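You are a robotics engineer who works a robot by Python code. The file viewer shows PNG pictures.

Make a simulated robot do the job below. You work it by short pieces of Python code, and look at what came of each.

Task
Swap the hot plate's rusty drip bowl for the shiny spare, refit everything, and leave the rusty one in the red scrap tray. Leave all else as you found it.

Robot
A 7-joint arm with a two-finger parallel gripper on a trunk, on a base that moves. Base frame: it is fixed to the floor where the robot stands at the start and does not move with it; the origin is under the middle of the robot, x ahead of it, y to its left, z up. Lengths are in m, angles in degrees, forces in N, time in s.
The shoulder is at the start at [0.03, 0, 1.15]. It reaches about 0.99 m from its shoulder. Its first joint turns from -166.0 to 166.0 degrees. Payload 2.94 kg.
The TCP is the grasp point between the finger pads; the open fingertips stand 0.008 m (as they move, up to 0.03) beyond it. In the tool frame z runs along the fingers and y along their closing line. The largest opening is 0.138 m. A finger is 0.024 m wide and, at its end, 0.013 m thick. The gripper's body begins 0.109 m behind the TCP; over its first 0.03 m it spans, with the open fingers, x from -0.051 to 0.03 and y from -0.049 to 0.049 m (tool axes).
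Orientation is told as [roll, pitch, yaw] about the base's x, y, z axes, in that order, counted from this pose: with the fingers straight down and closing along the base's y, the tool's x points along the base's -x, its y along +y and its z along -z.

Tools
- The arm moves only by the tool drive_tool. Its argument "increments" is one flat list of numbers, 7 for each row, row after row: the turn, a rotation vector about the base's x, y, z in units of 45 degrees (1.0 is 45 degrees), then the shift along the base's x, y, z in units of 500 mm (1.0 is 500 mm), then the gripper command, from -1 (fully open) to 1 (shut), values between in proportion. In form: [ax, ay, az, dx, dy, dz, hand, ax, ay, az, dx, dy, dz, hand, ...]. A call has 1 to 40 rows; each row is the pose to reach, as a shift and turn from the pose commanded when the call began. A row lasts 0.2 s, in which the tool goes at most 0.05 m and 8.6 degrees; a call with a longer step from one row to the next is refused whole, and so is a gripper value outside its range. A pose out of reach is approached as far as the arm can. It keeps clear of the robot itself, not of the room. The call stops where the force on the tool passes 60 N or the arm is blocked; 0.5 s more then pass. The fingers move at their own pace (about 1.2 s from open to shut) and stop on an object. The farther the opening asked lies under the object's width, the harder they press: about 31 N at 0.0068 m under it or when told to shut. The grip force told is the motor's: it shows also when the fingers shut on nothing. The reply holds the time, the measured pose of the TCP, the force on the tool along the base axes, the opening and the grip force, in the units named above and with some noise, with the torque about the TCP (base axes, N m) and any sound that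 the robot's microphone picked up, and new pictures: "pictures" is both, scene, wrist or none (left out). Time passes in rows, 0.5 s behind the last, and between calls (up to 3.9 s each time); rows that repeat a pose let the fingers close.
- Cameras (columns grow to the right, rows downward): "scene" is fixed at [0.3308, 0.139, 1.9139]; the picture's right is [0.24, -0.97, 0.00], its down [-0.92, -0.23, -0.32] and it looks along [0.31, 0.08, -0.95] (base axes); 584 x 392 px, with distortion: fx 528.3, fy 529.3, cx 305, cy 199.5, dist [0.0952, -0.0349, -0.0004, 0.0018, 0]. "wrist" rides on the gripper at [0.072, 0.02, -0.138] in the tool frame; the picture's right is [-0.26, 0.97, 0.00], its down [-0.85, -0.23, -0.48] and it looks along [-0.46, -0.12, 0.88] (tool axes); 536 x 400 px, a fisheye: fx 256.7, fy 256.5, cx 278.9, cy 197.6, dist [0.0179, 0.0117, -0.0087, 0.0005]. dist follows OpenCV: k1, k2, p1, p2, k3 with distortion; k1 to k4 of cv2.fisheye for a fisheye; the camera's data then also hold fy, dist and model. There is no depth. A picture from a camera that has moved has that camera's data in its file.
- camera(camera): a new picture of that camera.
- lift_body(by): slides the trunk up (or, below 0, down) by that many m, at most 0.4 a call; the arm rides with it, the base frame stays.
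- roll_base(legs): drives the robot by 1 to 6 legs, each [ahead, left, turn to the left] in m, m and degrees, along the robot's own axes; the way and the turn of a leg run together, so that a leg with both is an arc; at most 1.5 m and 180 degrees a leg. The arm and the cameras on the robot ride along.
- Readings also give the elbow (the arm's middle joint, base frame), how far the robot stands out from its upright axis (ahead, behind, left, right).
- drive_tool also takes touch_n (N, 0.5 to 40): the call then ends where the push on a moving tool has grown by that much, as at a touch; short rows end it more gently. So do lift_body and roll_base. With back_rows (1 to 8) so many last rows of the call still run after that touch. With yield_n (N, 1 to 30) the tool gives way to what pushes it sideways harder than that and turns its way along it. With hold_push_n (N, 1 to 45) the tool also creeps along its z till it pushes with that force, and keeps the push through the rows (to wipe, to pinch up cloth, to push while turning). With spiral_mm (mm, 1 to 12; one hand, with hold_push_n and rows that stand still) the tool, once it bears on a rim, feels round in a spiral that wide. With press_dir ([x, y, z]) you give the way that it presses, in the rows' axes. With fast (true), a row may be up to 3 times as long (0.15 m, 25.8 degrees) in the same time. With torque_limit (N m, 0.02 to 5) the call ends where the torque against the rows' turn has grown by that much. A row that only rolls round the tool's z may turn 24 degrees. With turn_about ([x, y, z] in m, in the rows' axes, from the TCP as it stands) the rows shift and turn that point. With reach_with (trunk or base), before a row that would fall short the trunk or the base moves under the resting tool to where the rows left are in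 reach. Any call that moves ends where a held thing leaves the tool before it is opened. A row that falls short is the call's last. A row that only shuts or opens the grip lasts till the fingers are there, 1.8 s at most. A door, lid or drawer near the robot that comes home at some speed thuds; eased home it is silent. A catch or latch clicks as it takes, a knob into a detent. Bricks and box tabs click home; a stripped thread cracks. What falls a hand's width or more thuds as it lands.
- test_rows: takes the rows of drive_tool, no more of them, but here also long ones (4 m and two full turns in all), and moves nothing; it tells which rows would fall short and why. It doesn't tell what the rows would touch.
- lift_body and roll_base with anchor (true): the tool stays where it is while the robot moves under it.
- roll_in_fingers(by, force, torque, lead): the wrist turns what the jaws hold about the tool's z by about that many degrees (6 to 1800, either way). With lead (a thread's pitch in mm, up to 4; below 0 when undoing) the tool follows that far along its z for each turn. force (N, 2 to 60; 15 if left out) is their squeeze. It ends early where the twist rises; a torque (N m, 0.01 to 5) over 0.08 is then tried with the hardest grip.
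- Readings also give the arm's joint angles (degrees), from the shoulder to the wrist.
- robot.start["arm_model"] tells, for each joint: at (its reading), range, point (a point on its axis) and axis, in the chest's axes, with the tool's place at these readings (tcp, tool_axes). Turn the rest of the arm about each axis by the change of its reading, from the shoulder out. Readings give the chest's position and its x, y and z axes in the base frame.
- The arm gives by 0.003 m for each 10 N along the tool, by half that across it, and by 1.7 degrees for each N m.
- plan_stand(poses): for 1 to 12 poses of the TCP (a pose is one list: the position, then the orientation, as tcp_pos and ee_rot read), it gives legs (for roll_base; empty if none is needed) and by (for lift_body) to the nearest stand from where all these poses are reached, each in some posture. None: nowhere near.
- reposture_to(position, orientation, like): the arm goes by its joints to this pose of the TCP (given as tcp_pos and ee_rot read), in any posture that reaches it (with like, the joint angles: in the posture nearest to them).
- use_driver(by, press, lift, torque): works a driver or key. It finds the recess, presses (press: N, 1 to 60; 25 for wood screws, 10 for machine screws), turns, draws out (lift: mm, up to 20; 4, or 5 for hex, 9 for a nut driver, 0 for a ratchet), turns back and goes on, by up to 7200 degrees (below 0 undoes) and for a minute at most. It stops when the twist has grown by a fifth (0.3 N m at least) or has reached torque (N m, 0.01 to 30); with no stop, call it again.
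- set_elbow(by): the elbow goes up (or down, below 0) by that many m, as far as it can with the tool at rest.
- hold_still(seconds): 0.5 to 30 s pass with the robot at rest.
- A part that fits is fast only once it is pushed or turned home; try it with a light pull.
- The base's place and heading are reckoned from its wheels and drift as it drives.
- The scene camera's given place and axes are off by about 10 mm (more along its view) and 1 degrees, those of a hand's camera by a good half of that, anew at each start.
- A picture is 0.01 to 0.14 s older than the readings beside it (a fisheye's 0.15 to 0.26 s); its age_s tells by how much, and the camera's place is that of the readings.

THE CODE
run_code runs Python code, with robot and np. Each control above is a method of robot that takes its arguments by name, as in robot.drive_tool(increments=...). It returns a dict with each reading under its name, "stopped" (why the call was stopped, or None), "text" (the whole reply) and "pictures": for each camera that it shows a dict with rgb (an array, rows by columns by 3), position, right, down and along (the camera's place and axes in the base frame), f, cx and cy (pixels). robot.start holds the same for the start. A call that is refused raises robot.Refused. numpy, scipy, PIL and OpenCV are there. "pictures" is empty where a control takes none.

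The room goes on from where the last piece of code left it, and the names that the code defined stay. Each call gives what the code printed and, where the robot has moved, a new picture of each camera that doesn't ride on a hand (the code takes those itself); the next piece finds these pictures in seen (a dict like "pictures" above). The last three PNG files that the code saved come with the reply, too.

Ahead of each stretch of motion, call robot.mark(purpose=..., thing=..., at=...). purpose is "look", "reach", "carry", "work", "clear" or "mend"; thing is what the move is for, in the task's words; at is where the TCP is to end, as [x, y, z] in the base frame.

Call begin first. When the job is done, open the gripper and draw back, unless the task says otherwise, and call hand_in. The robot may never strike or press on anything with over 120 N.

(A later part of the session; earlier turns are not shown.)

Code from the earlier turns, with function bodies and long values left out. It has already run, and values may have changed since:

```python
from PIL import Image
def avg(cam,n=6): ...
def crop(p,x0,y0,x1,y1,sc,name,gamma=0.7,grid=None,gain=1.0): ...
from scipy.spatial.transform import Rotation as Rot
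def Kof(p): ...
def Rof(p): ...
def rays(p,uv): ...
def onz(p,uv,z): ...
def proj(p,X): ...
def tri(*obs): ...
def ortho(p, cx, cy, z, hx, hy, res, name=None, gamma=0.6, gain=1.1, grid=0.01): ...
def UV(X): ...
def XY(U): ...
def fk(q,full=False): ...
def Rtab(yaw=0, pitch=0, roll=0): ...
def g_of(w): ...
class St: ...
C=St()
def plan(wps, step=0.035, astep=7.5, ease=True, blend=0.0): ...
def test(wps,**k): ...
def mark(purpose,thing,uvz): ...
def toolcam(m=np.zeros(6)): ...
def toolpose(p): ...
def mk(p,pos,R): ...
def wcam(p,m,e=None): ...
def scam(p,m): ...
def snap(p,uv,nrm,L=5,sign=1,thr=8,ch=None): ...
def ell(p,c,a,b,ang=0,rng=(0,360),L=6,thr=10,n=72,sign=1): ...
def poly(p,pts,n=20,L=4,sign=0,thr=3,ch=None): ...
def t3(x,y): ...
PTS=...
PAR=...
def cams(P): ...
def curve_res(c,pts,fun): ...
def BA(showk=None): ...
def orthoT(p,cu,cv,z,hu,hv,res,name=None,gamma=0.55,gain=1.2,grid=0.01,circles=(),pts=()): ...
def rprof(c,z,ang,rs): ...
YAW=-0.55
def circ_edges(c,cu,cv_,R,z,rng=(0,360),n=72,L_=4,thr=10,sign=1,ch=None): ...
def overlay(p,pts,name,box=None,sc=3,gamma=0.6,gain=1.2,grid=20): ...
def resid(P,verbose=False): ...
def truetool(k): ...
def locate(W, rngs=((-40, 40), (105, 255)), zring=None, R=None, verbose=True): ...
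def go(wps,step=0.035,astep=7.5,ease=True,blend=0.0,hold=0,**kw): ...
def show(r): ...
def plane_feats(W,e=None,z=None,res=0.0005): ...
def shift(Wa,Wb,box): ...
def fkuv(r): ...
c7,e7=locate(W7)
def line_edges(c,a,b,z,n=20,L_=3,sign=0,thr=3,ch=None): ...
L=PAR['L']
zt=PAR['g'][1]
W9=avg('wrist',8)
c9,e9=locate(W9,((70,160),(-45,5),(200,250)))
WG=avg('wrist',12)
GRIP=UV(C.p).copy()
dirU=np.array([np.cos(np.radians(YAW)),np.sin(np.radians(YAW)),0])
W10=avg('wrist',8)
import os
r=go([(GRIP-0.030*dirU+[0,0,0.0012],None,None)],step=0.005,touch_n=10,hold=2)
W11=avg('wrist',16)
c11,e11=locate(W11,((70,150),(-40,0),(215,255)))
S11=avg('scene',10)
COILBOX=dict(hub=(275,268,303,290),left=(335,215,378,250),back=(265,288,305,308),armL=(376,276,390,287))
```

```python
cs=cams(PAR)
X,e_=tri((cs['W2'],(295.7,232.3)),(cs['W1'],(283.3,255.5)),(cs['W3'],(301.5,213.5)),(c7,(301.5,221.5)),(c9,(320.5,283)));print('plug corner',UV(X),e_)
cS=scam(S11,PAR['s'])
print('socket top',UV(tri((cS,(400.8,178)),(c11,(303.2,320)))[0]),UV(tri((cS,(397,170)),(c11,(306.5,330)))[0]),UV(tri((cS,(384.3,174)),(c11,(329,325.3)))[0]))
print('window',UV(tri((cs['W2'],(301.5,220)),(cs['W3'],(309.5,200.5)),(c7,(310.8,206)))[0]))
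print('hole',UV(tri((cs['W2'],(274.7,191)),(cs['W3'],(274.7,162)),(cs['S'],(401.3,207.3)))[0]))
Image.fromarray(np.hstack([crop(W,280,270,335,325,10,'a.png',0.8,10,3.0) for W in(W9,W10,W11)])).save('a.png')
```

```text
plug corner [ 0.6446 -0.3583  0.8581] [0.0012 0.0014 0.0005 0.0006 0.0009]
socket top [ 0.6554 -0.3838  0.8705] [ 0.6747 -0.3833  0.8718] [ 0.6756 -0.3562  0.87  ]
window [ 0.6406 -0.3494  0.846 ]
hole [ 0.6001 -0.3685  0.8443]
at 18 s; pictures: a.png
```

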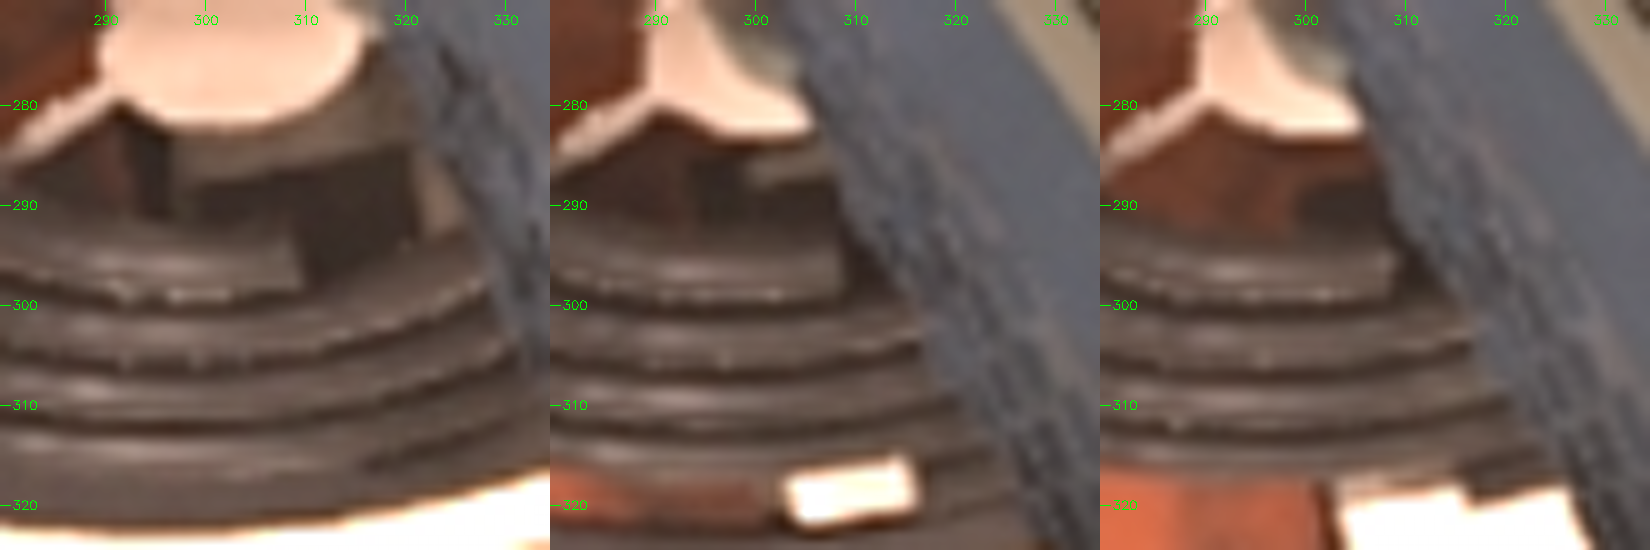

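```python
OUT=UV(C.p).copy()
mark('carry','left coil to the rails on the mat',[0.6005,-0.135,0.849])
r=go([(OUT+[0,0,0.04],None,None),([0.5995,-0.145,0.935],None,None),([0.6005,-0.135,0.90],None,None),([0.6005,-0.135,0.864],None,None)],step=0.025,blend=0.018,hold=1)
print(fkuv(r))
W12=avg('wrist',10); S12=avg('scene',4)
c12=wcam(W12,PAR['m'])
pp=np.array([proj(c12,XY(PAR[k]))[0] for k in PTS])
overlay(W12,pp,'a.png')
for nm,b in COILBOX.items():
    try: print(nm,shift(WG,W12,b))
    except Exception as ex: print(nm,'fail')
Image.fromarray(np.hstack([crop(W,230,230,400,335,5,'b.png',0.7,10,1.5) for W in(W11,W12)])).save('b.png')
```

```text
t 21.9 uvz [ 0.6006 -0.1341  0.8639] rot [0.2, -0.3, 31.0] F [ 1.   1.  -2.4] T [-0.01  0.17  0.  ] w 0.0029 gf 28.4
   q [48.1, 47.6, 36.5, 102.9, -39.7, 42.9, 10.1] chest z 1.1504
   cmd [ 0.6005 -0.135   0.864 ]
[ 0.6012 -0.1346  0.8631]
hub [-0.29 -0.15]
left fail
back [2.36 0.27]
armL [ 1.39 -0.51]
at 22 s; pictures: scene, a.png, b.png
```

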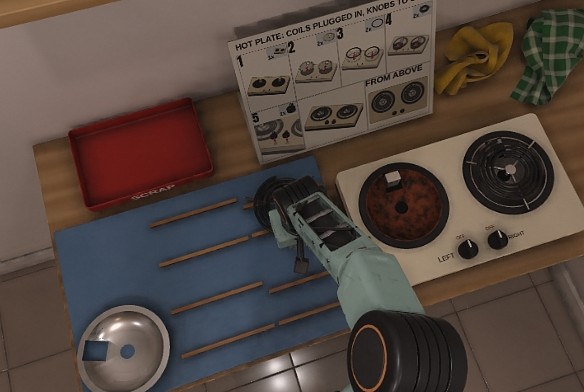

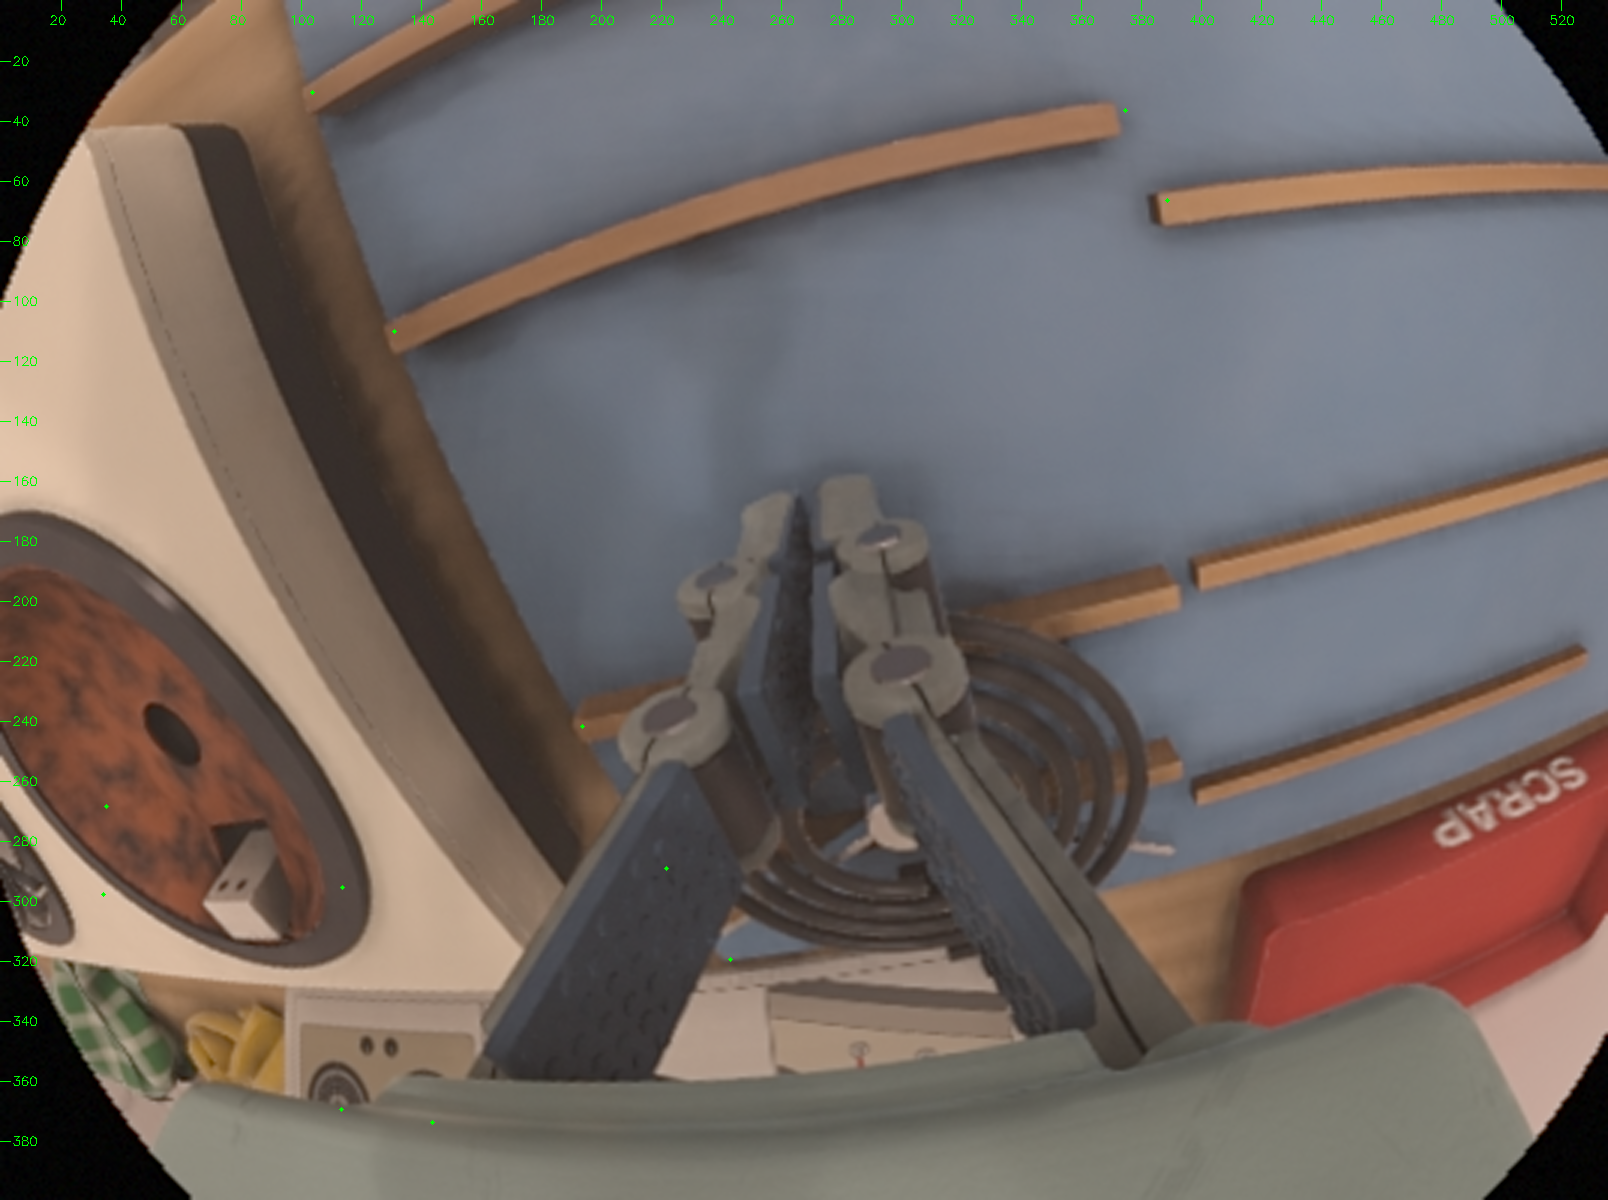

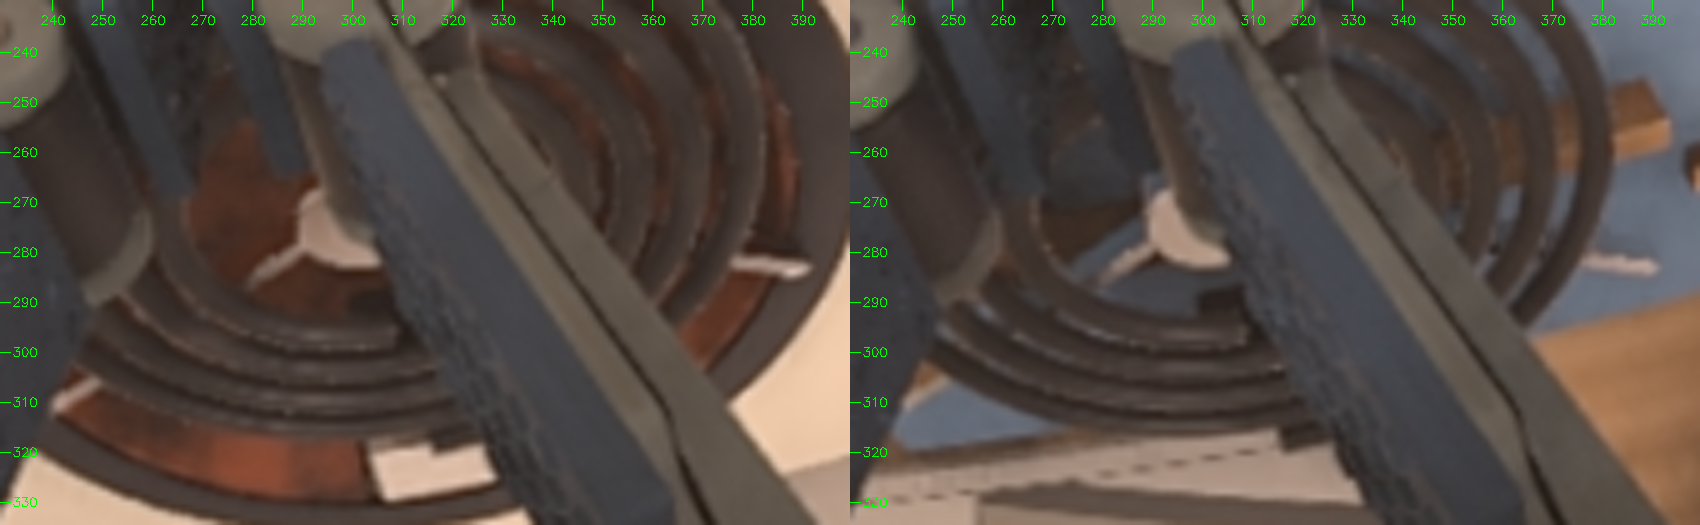

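```python
r=go([([0.6005,-0.135,0.843],None,None)],step=0.004,touch_n=4.5)
print(fkuv(r))
W13=avg('wrist',10)
Image.fromarray(np.hstack([crop(W,230,190,400,335,5,'b.png',0.7,10,1.5) for W in(W12,W13)])).save('b.png')
print(shift(WG,W13,COILBOX['hub']))
crop(W12,0,160,135,335,8,'a.png',0.6,10,1.3)
crop(S12,350,155,456,255,11,'c.png',0.6,10,1.3)
```

```text
t 23.6 uvz [ 0.6007 -0.1354  0.8507] rot [0.2, -0.2, 31.0] F [-0.1 -0.  -0.8] T [-0.02  0.13 -0.02] w 0.0029 gf 28.5
   q [47.2, 49.0, 35.2, 102.6, -40.5, 41.6, 10.6] chest z 1.1503
   >> stopped in row 6: the force on the tool changed by as much as was asked; the commanded pose now lies on the row's line, as far along as the tool got
   cmd [ 0.6005 -0.135   0.8507]
[ 0.6016 -0.1353  0.8496]
[-0.21 -0.08]
at 24 s; pictures: scene, b.png, a.png, c.png
```

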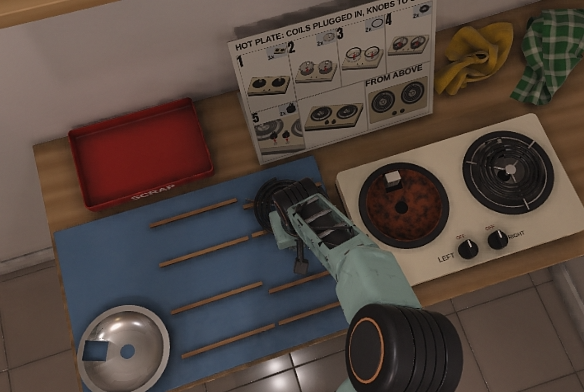

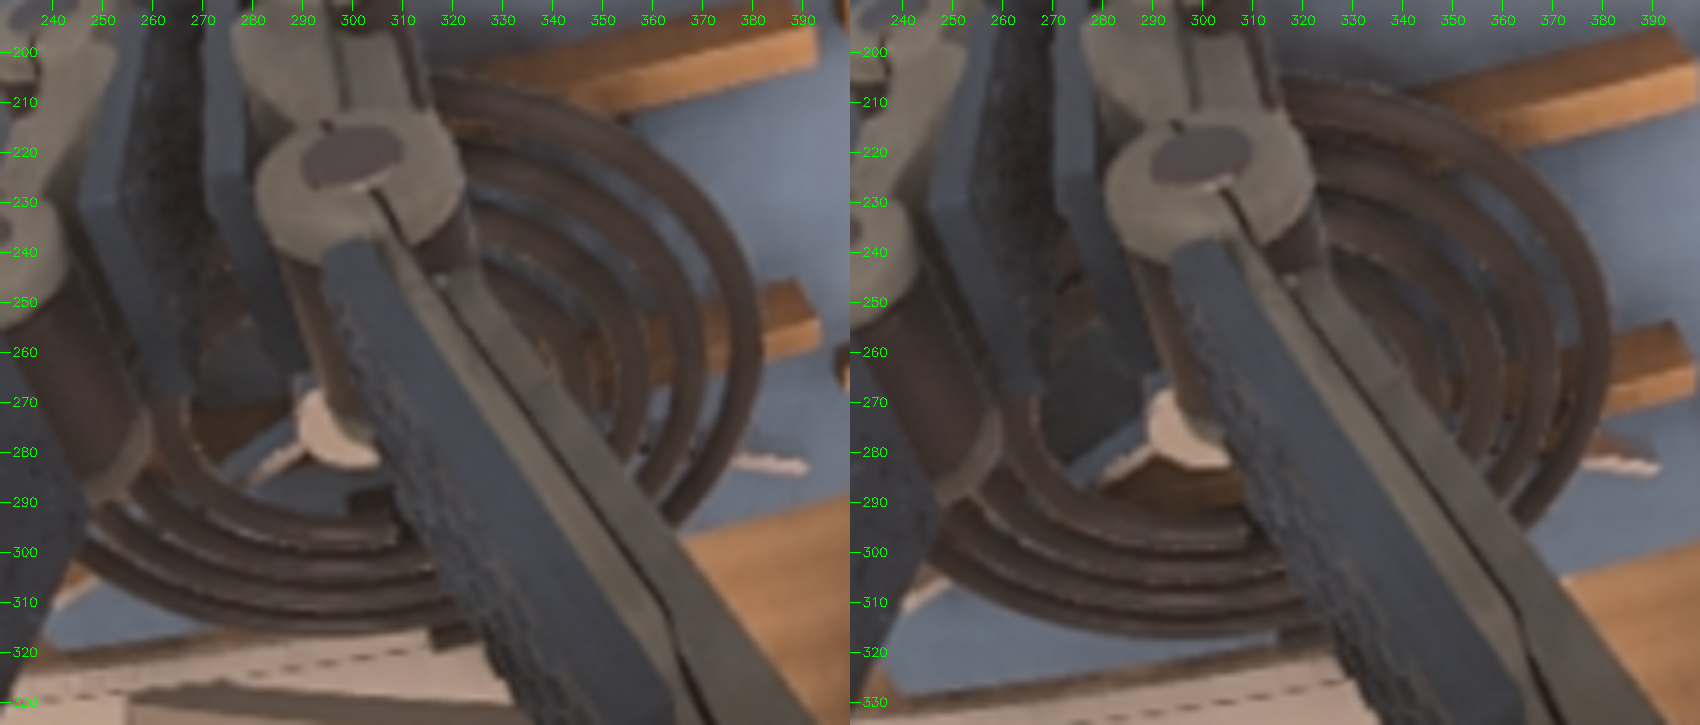

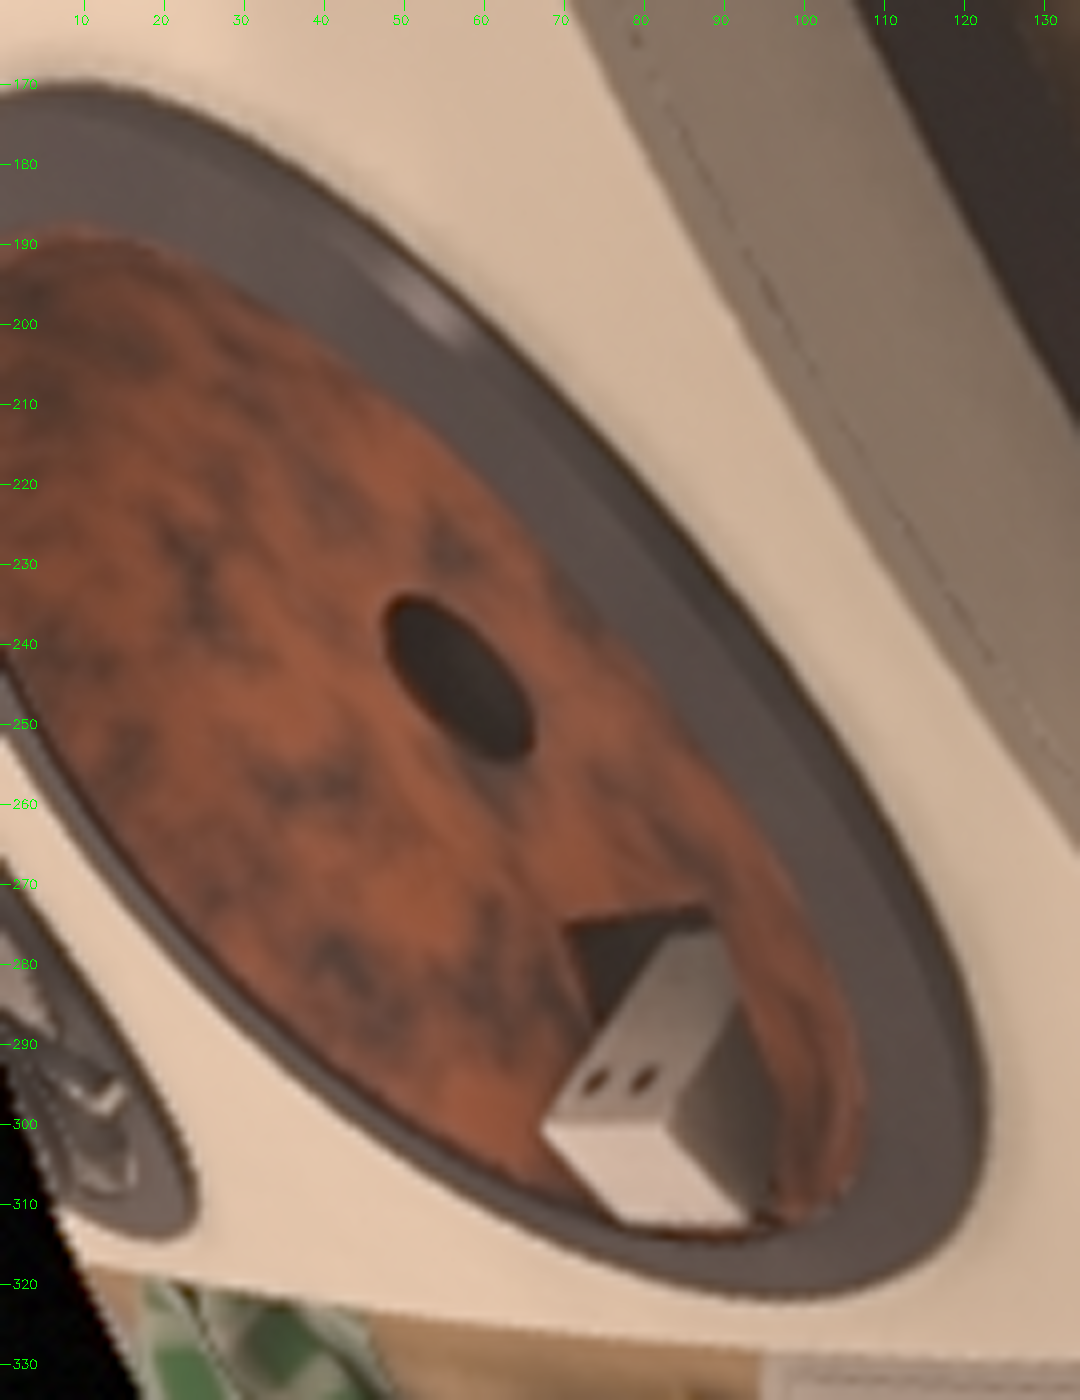

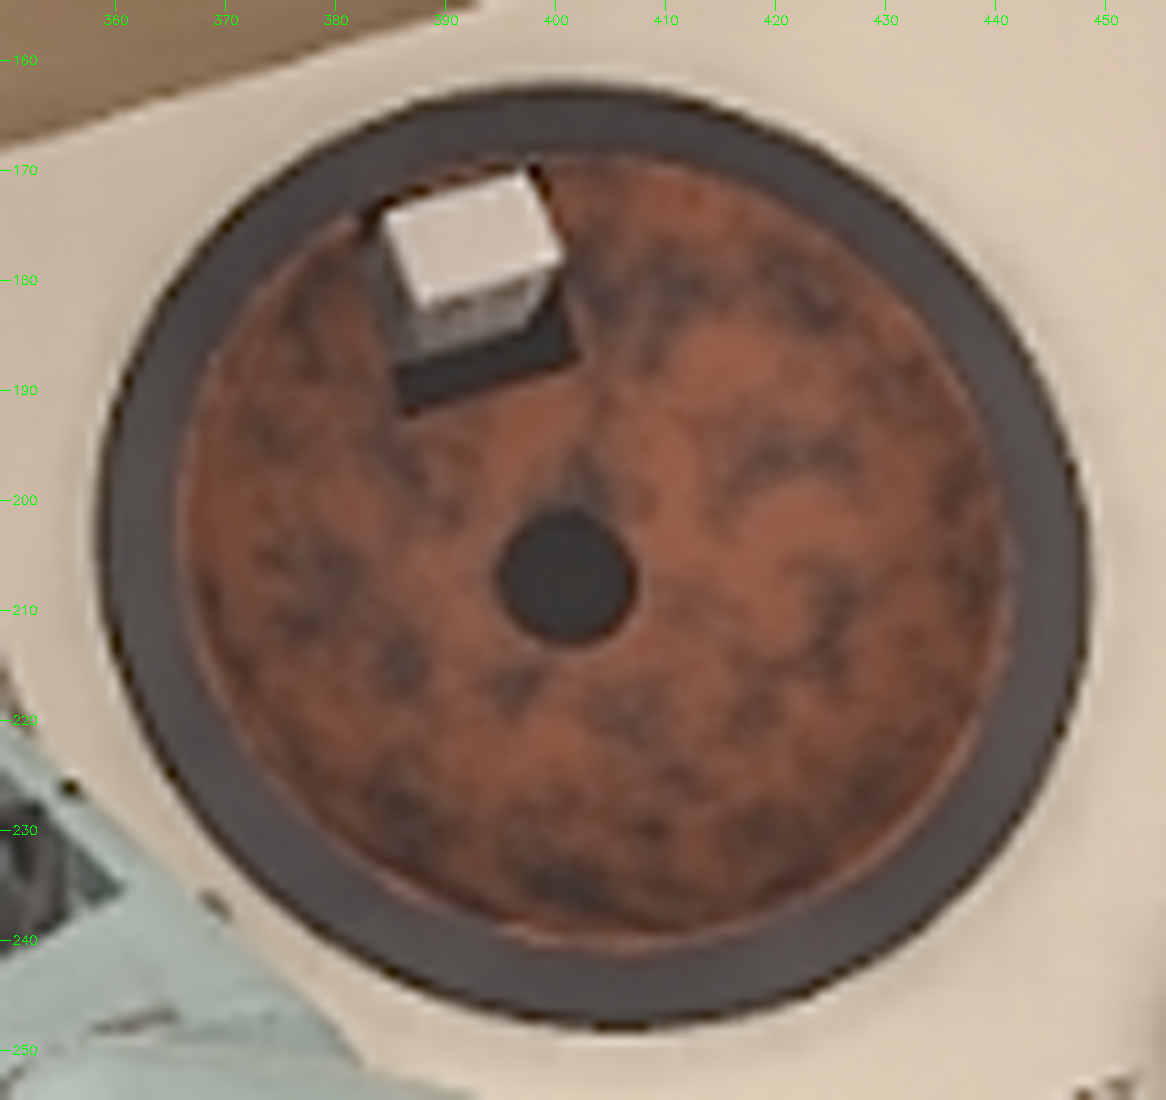

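```python
COILPARK=UV(C.p).copy(); COILPARKFK=fkuv(r)
mark('clear','left coil',COILPARK+[0,0,0.03])
r=go([(None,None,g_of(0.021))])
W14=avg('wrist',10); print('settle',shift(W13,W14,(276,270,296,290)))
mark('reach','trim ring',[0.6015,-0.2805,0.9005])
r=go([(COILPARK+[-0.002,0,0.04],None,None),([0.600,-0.19,0.935],None,None),([0.6022,-0.2805,0.935],None,None),([0.6022,-0.2805,0.911],None,None)],step=0.03,blend=0.015,hold=1)
print(fkuv(r))
W15=avg('wrist',12); c15,e15=locate(W15,((-175,0),(130,175)))
def tips(W,e,w,tz=0.031):
    t,Rt=toolpose(W); Rt=Rot.from_rotvec(e[3:]).as_matrix()@Rt; return UV(t+e[:3]+np.array([[a,y,tz] for a in(-.012,.012) for y in(-w/2,w/2)])@Rt.T)
fp=tips(W15,e15,r['width']); print(fp,np.linalg.norm(fp[:,:2]-L,axis=1))
crop(W15,0,0,536,400,3,'a.png',0.6,20,1.2)
orthoT(c15,L[0],L[1],zt+0.003,0.11,0.11,0.0002,'b.png',pts=fp[:,:2])
Image.fromarray(np.hstack([crop(W,230,150,400,335,5,'c.png',0.7,10,1.5) for W in(W9,W14)])).save('c.png')
```

```text
t 24.2 uvz [ 0.6009 -0.1353  0.8508] rot [0.2, -0.2, 31.0] F [0.6 0.9 1.2] T [0.01 0.01 0.02] w 0.0207 gf 0.1
   q [47.1, 49.0, 35.2, 102.5, -40.4, 41.7, 10.6] chest z 1.1504
   >> mean force: [-0.43, 0.12, -0.46]
   cmd [ 0.6005 -0.135   0.8507]
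settle [-0.39  0.05]
t 26.5 uvz [ 0.6033 -0.2794  0.9105] rot [0.0, 0.0, 31.0] F [-0.5  0.5  0.1] T [-0.02  0.   -0.01] w 0.0207 gf 0.1
   q [59.3, 51.3, 38.9, 85.5, -36.2, 56.2, -9.9] chest z 1.1503
   cmd [ 0.6022 -0.2805  0.911 ]
[ 0.6041 -0.2802  0.9105]
true tcp [ 0.6014 -0.2812  0.9091] err [ 0.0007 -0.0022 -0.0014] rms 0.4059309503601428 49
[[ 0.6133 -0.2917  0.8781]
 [ 0.6135 -0.271   0.8781]
 [ 0.5893 -0.2915  0.8781]
 [ 0.5895 -0.2708  0.8781]] [0.0778 0.0983 0.0778 0.0983]
at 27 s; pictures: scene, a.png, b.png, c.png
```

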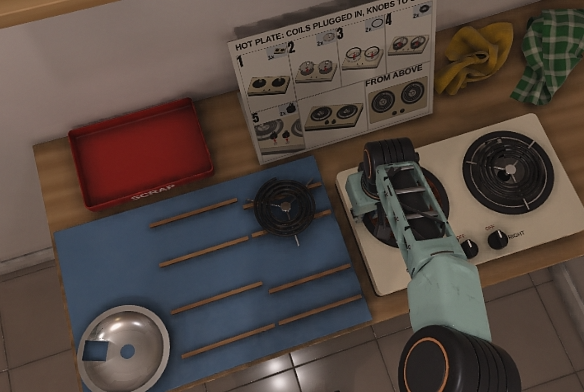

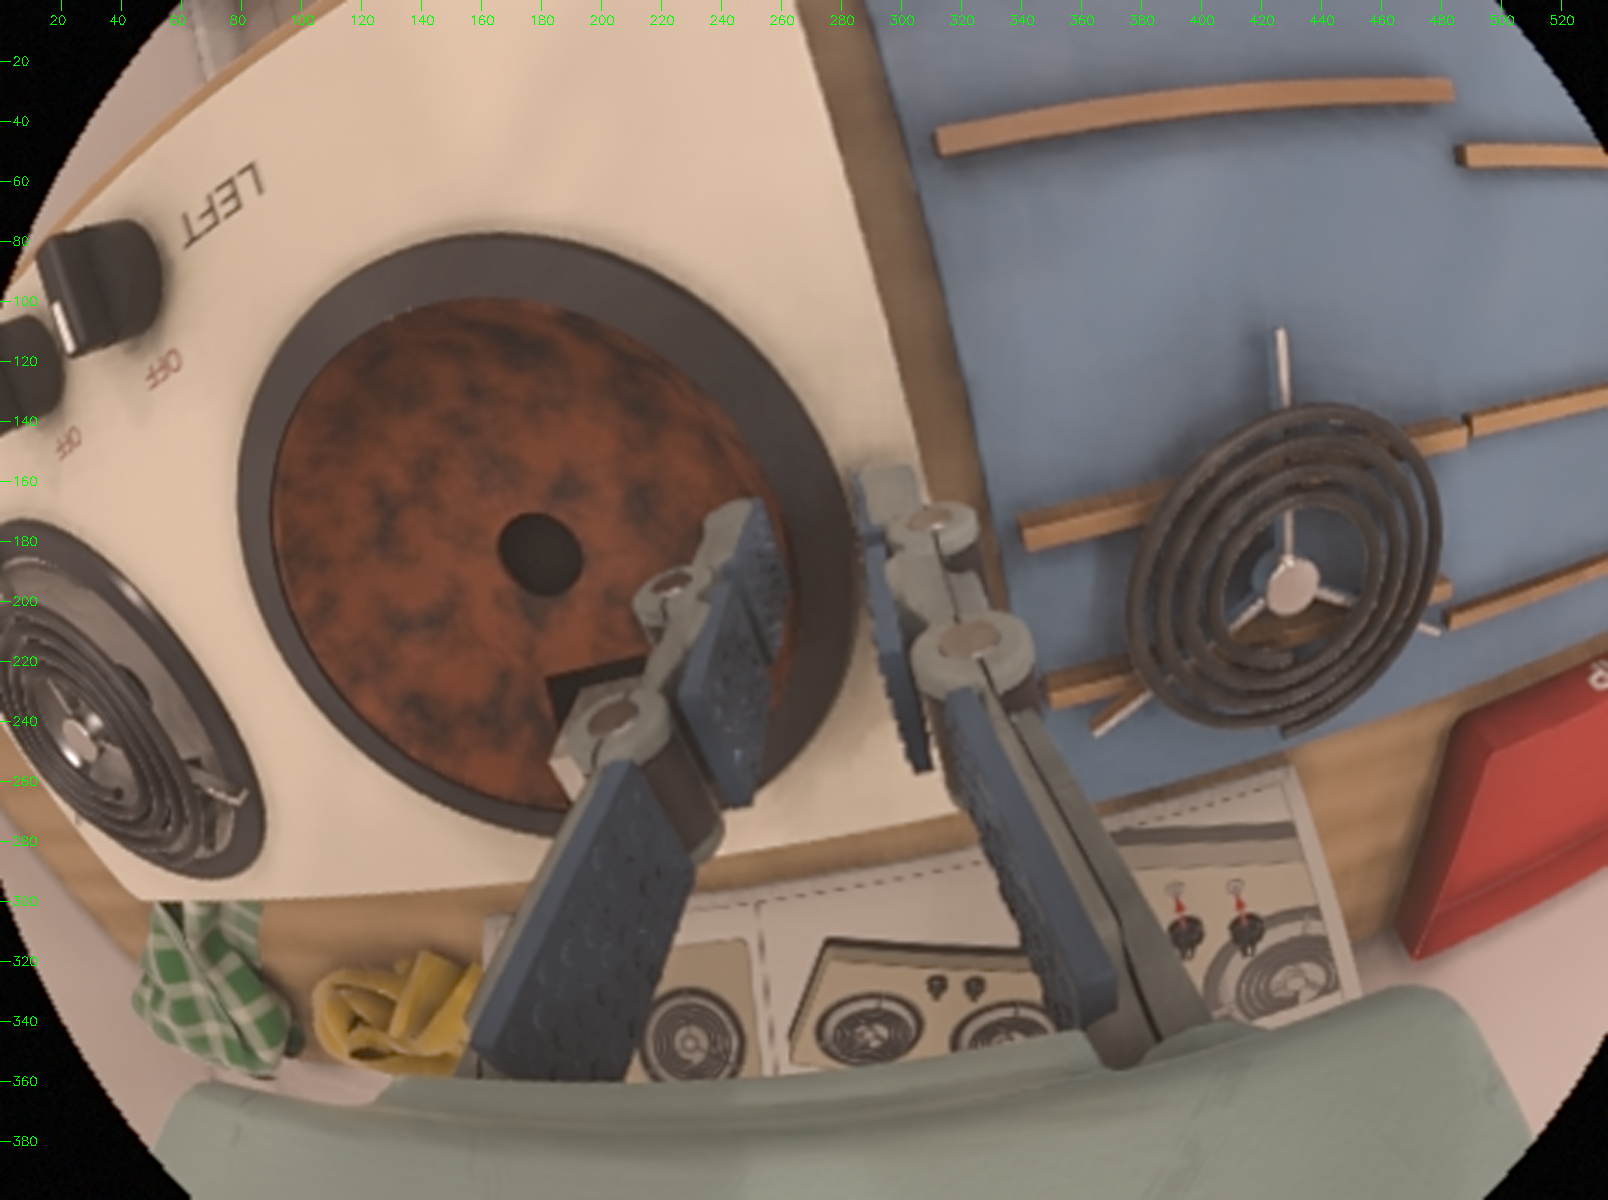

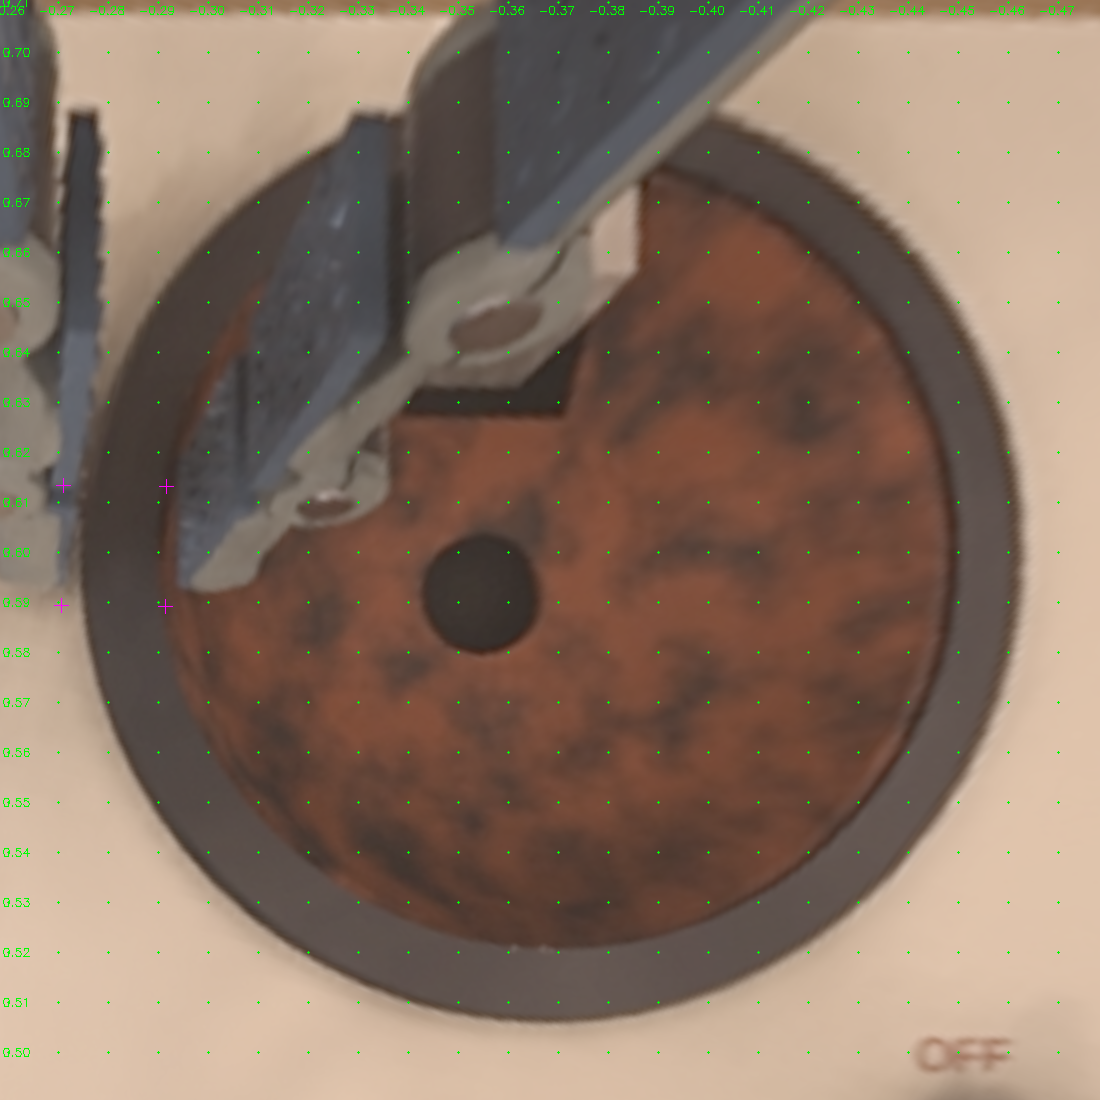

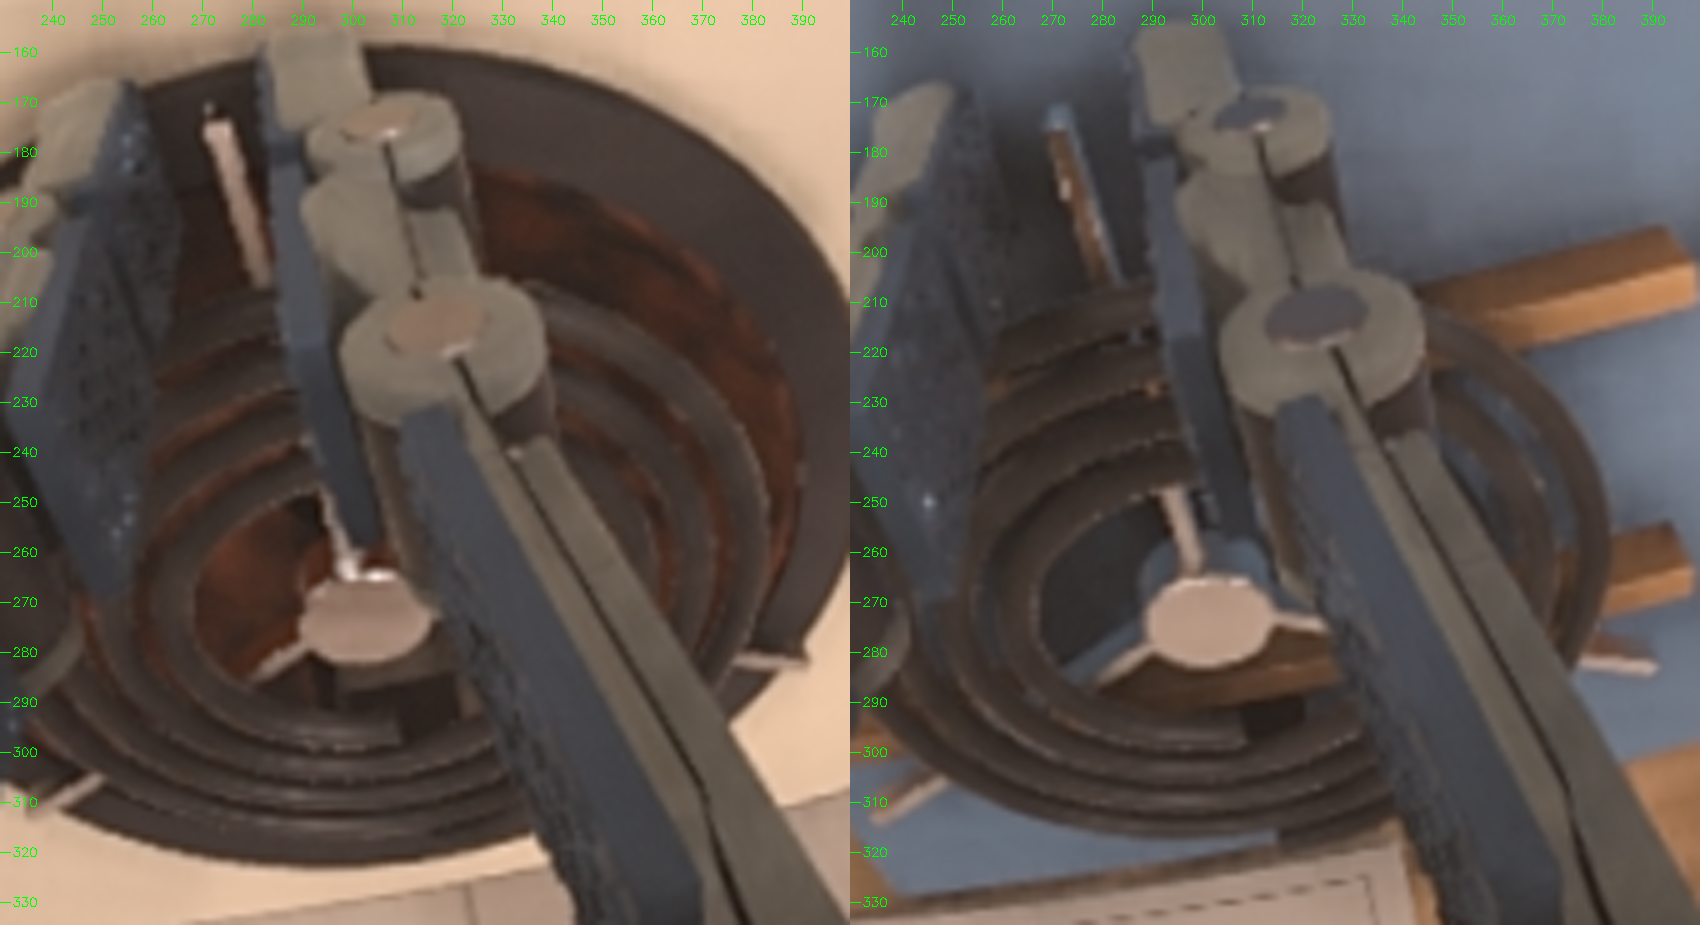

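```python
r=go([([0.6015,-0.2816,0.907],None,None),([0.6015,-0.2816,0.894],None,None)],step=0.003,touch_n=4)
print(fkuv(r))
W16=avg('wrist',12); c16,e16=locate(W16,((-175,-20),(130,175)))
fp=tips(W16,e16,r['width']); print(fp,np.linalg.norm(fp[:,:2]-L,axis=1))
crop(W16,220,135,320,225,12,'a.png',0.6,10,1.6)
```

```text
t 28.3 uvz [ 0.602  -0.281   0.9003] rot [0.0, 0.0, 31.0] F [ 0.8 -0.4  0.4] T [ 0.01 -0.03  0.  ] w 0.0207 gf 0.1
   q [59.2, 52.1, 38.1, 85.7, -36.5, 55.1, -9.9] chest z 1.1503
   >> stopped in row 6: the force on the tool changed by as much as was asked; the commanded pose now lies on the row's line, as far along as the tool got
   cmd [ 0.6015 -0.2816  0.9003]
[ 0.6017 -0.2827  0.8998]
true tcp [ 0.5999 -0.2825  0.8988] err [-0.0008 -0.0017 -0.0011] rms 0.38069864706649975 49
[[ 0.6118 -0.293   0.8678]
 [ 0.612  -0.2723  0.8678]
 [ 0.5878 -0.2928  0.8678]
 [ 0.588  -0.2721  0.8678]] [0.0763 0.0968 0.0767 0.0972]
at 28 s; pictures: scene, a.png
```

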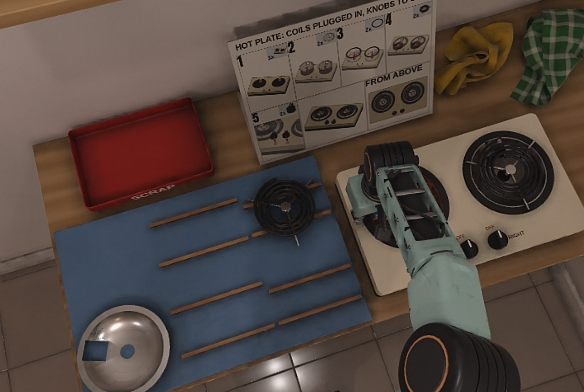

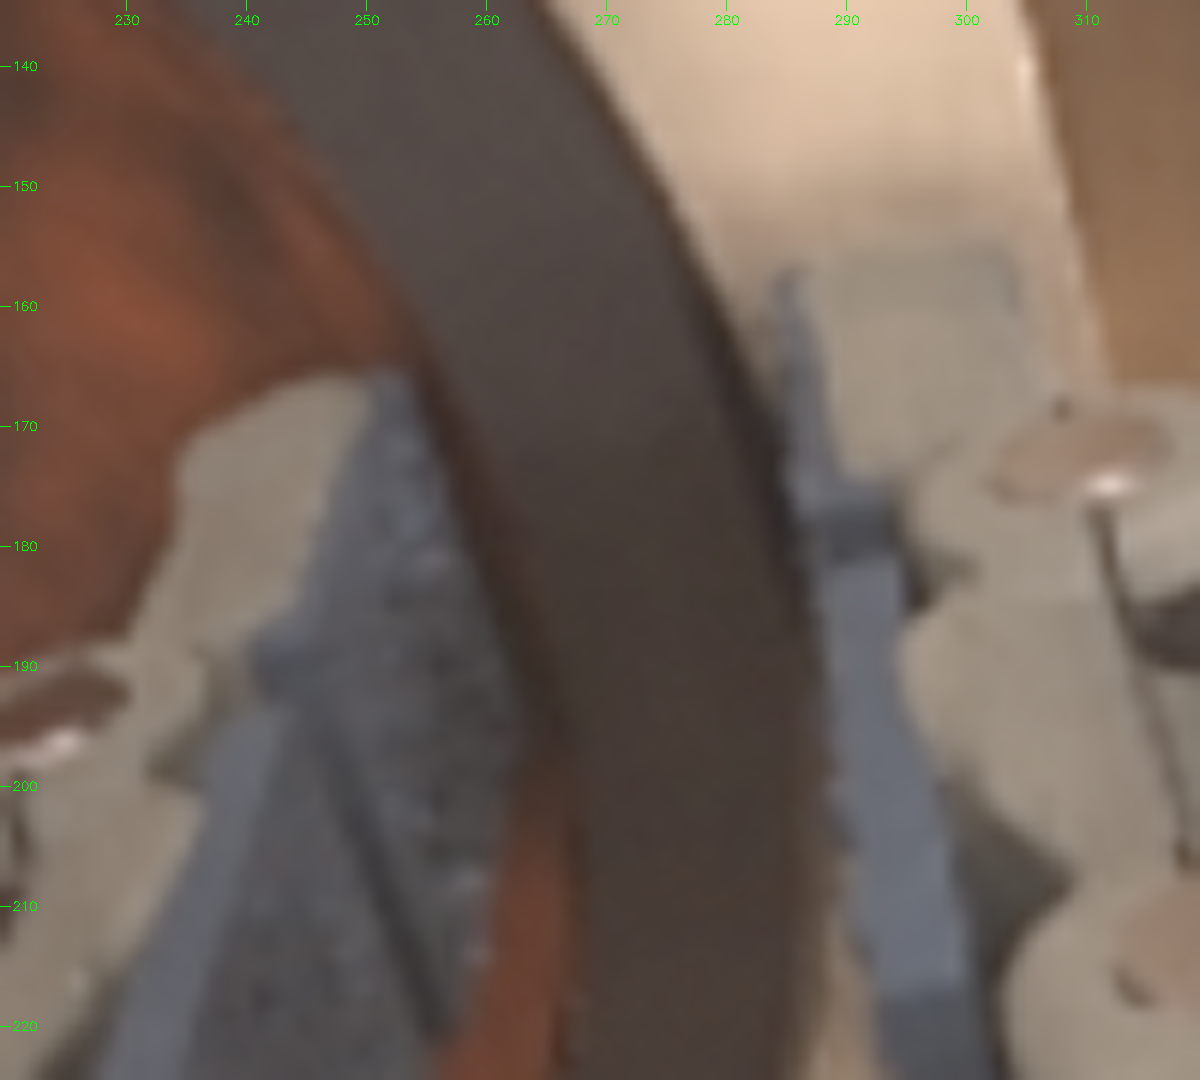

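```python
r=go([(UV(C.p)+[0,0.0003,0.0003],None,1)],hold=2)
RINGGRIP=UV(C.p).copy(); RINGFK=fkuv(r); print(RINGFK)
WR=avg('wrist',12); cR,eR_=locate(WR,((-175,-20),(130,175)))
mark('carry','trim ring to the rails on the mat',[0.503,0.147,0.845])
r=go([(RINGGRIP+[0,0,0.014],None,None)],step=0.005,touch_n=8)
print(fkuv(r))
W17=avg('wrist',8)
Image.fromarray(np.hstack([crop(W,55,55,330,310,3,'a.png',0.6,20,1.3) for W in(WR,W17)])).save('a.png')
```

```text
t 29.8 uvz [ 0.6018 -0.2805  0.9017] rot [0.0, 0.0, 31.0] F [0.3 0.4 1.6] T [-0.03  0.02 -0.03] w 0.0001 gf 24.1
   q [59.1, 51.9, 38.2, 85.8, -36.4, 55.2, -9.8] chest z 1.1503
   >> stopped in row 2: the held thing left the tool; the commanded pose is now the measured one
   cmd [ 0.6018 -0.2805  0.9017]
[ 0.6025 -0.2809  0.9015]
true tcp [ 0.5981 -0.2819  0.9003] err [-0.0012 -0.0013 -0.0019] rms 0.5365339476047626 49
t 31.3 uvz [ 0.6025 -0.2797  0.9154] rot [0.0, 0.0, 31.0] F [-0.5 -0.9  0.8] T [ 0.    0.   -0.01] w 0.0001 gf 24.9
   q [59.4, 50.6, 38.7, 85.6, -35.5, 56.5, -10.4] chest z 1.1503
   cmd [ 0.6018 -0.2805  0.9157]
[ 0.6024 -0.2813  0.9157]
at 31 s; pictures: scene, a.png
```

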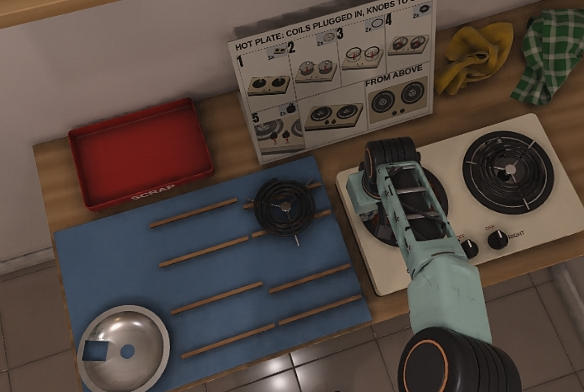

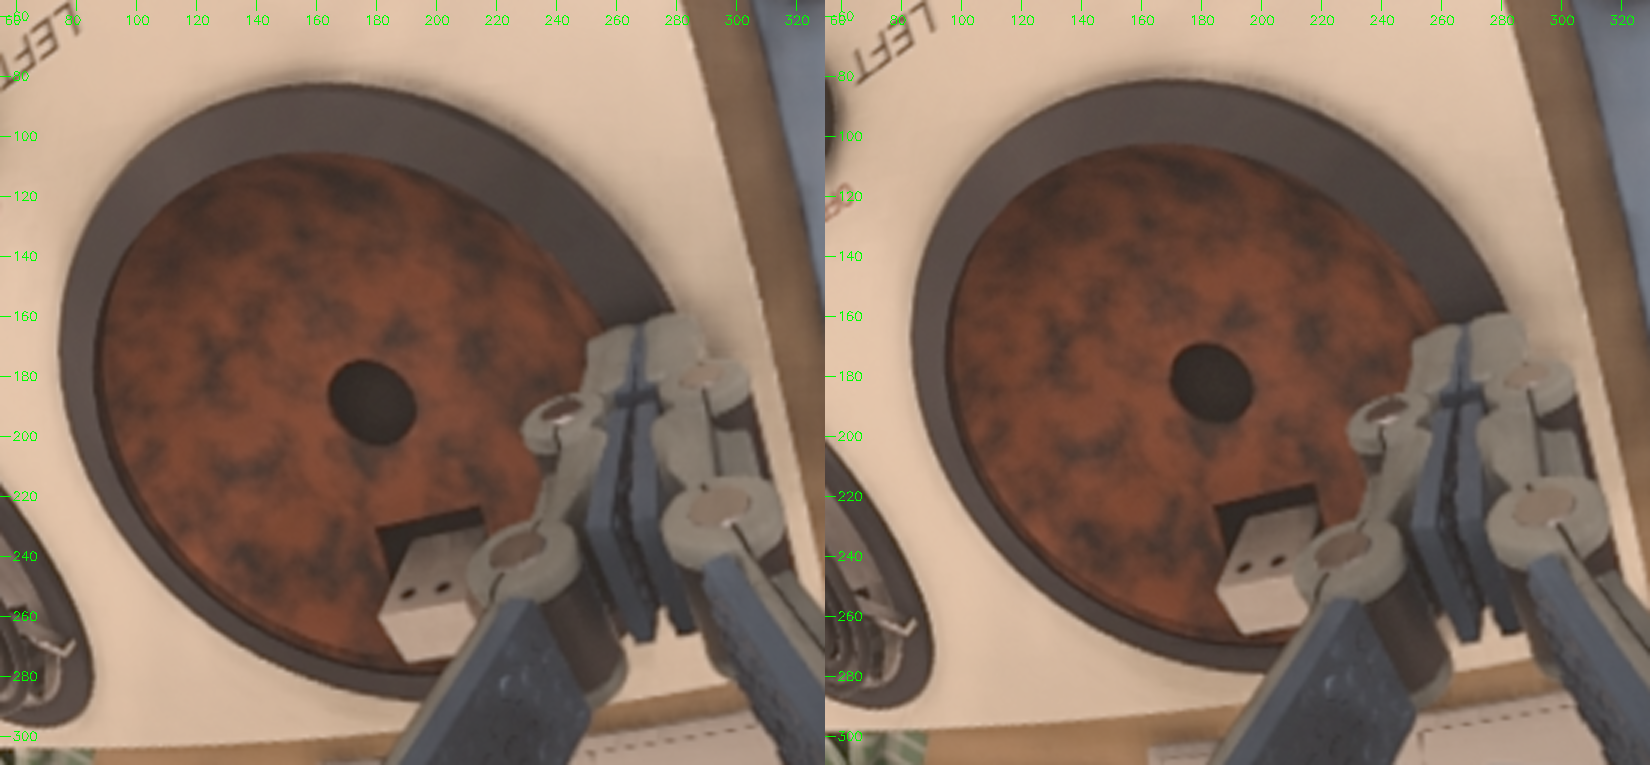

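```python
cs=cams(PAR); zt=PAR['g'][1]; A_=PAR['ln'][2]
def plate_line(w,s,val):
    s=np.array(s,float)
    return np.c_[val-A_*(s+0.376),s] if w!='left' else np.c_[s,val+A_*(s-0.606)]
for k in('W2','W3'):
    a,b=plate_line('front',(-0.30,-0.68),0.436); q=line_edges(cs[k],a,b,zt,20,8,thr=5); X=UV(onz(cs[k],q,zt)); print(k,np.round(X[:,0]+A_*(X[:,1]+0.376),4))
```

```text
W2 [0.4388 0.4389 0.439  0.439  0.439  0.4391 0.4391 0.4391 0.4392 0.4394 0.4392 0.4391 0.4395 0.4392 0.4395 0.4395 0.4394 0.4395]
W3 [0.4392 0.4367 0.4393 0.4394 0.4419 0.4376 0.4315]
at 31 s; pictures: none, as the robot has not moved
```

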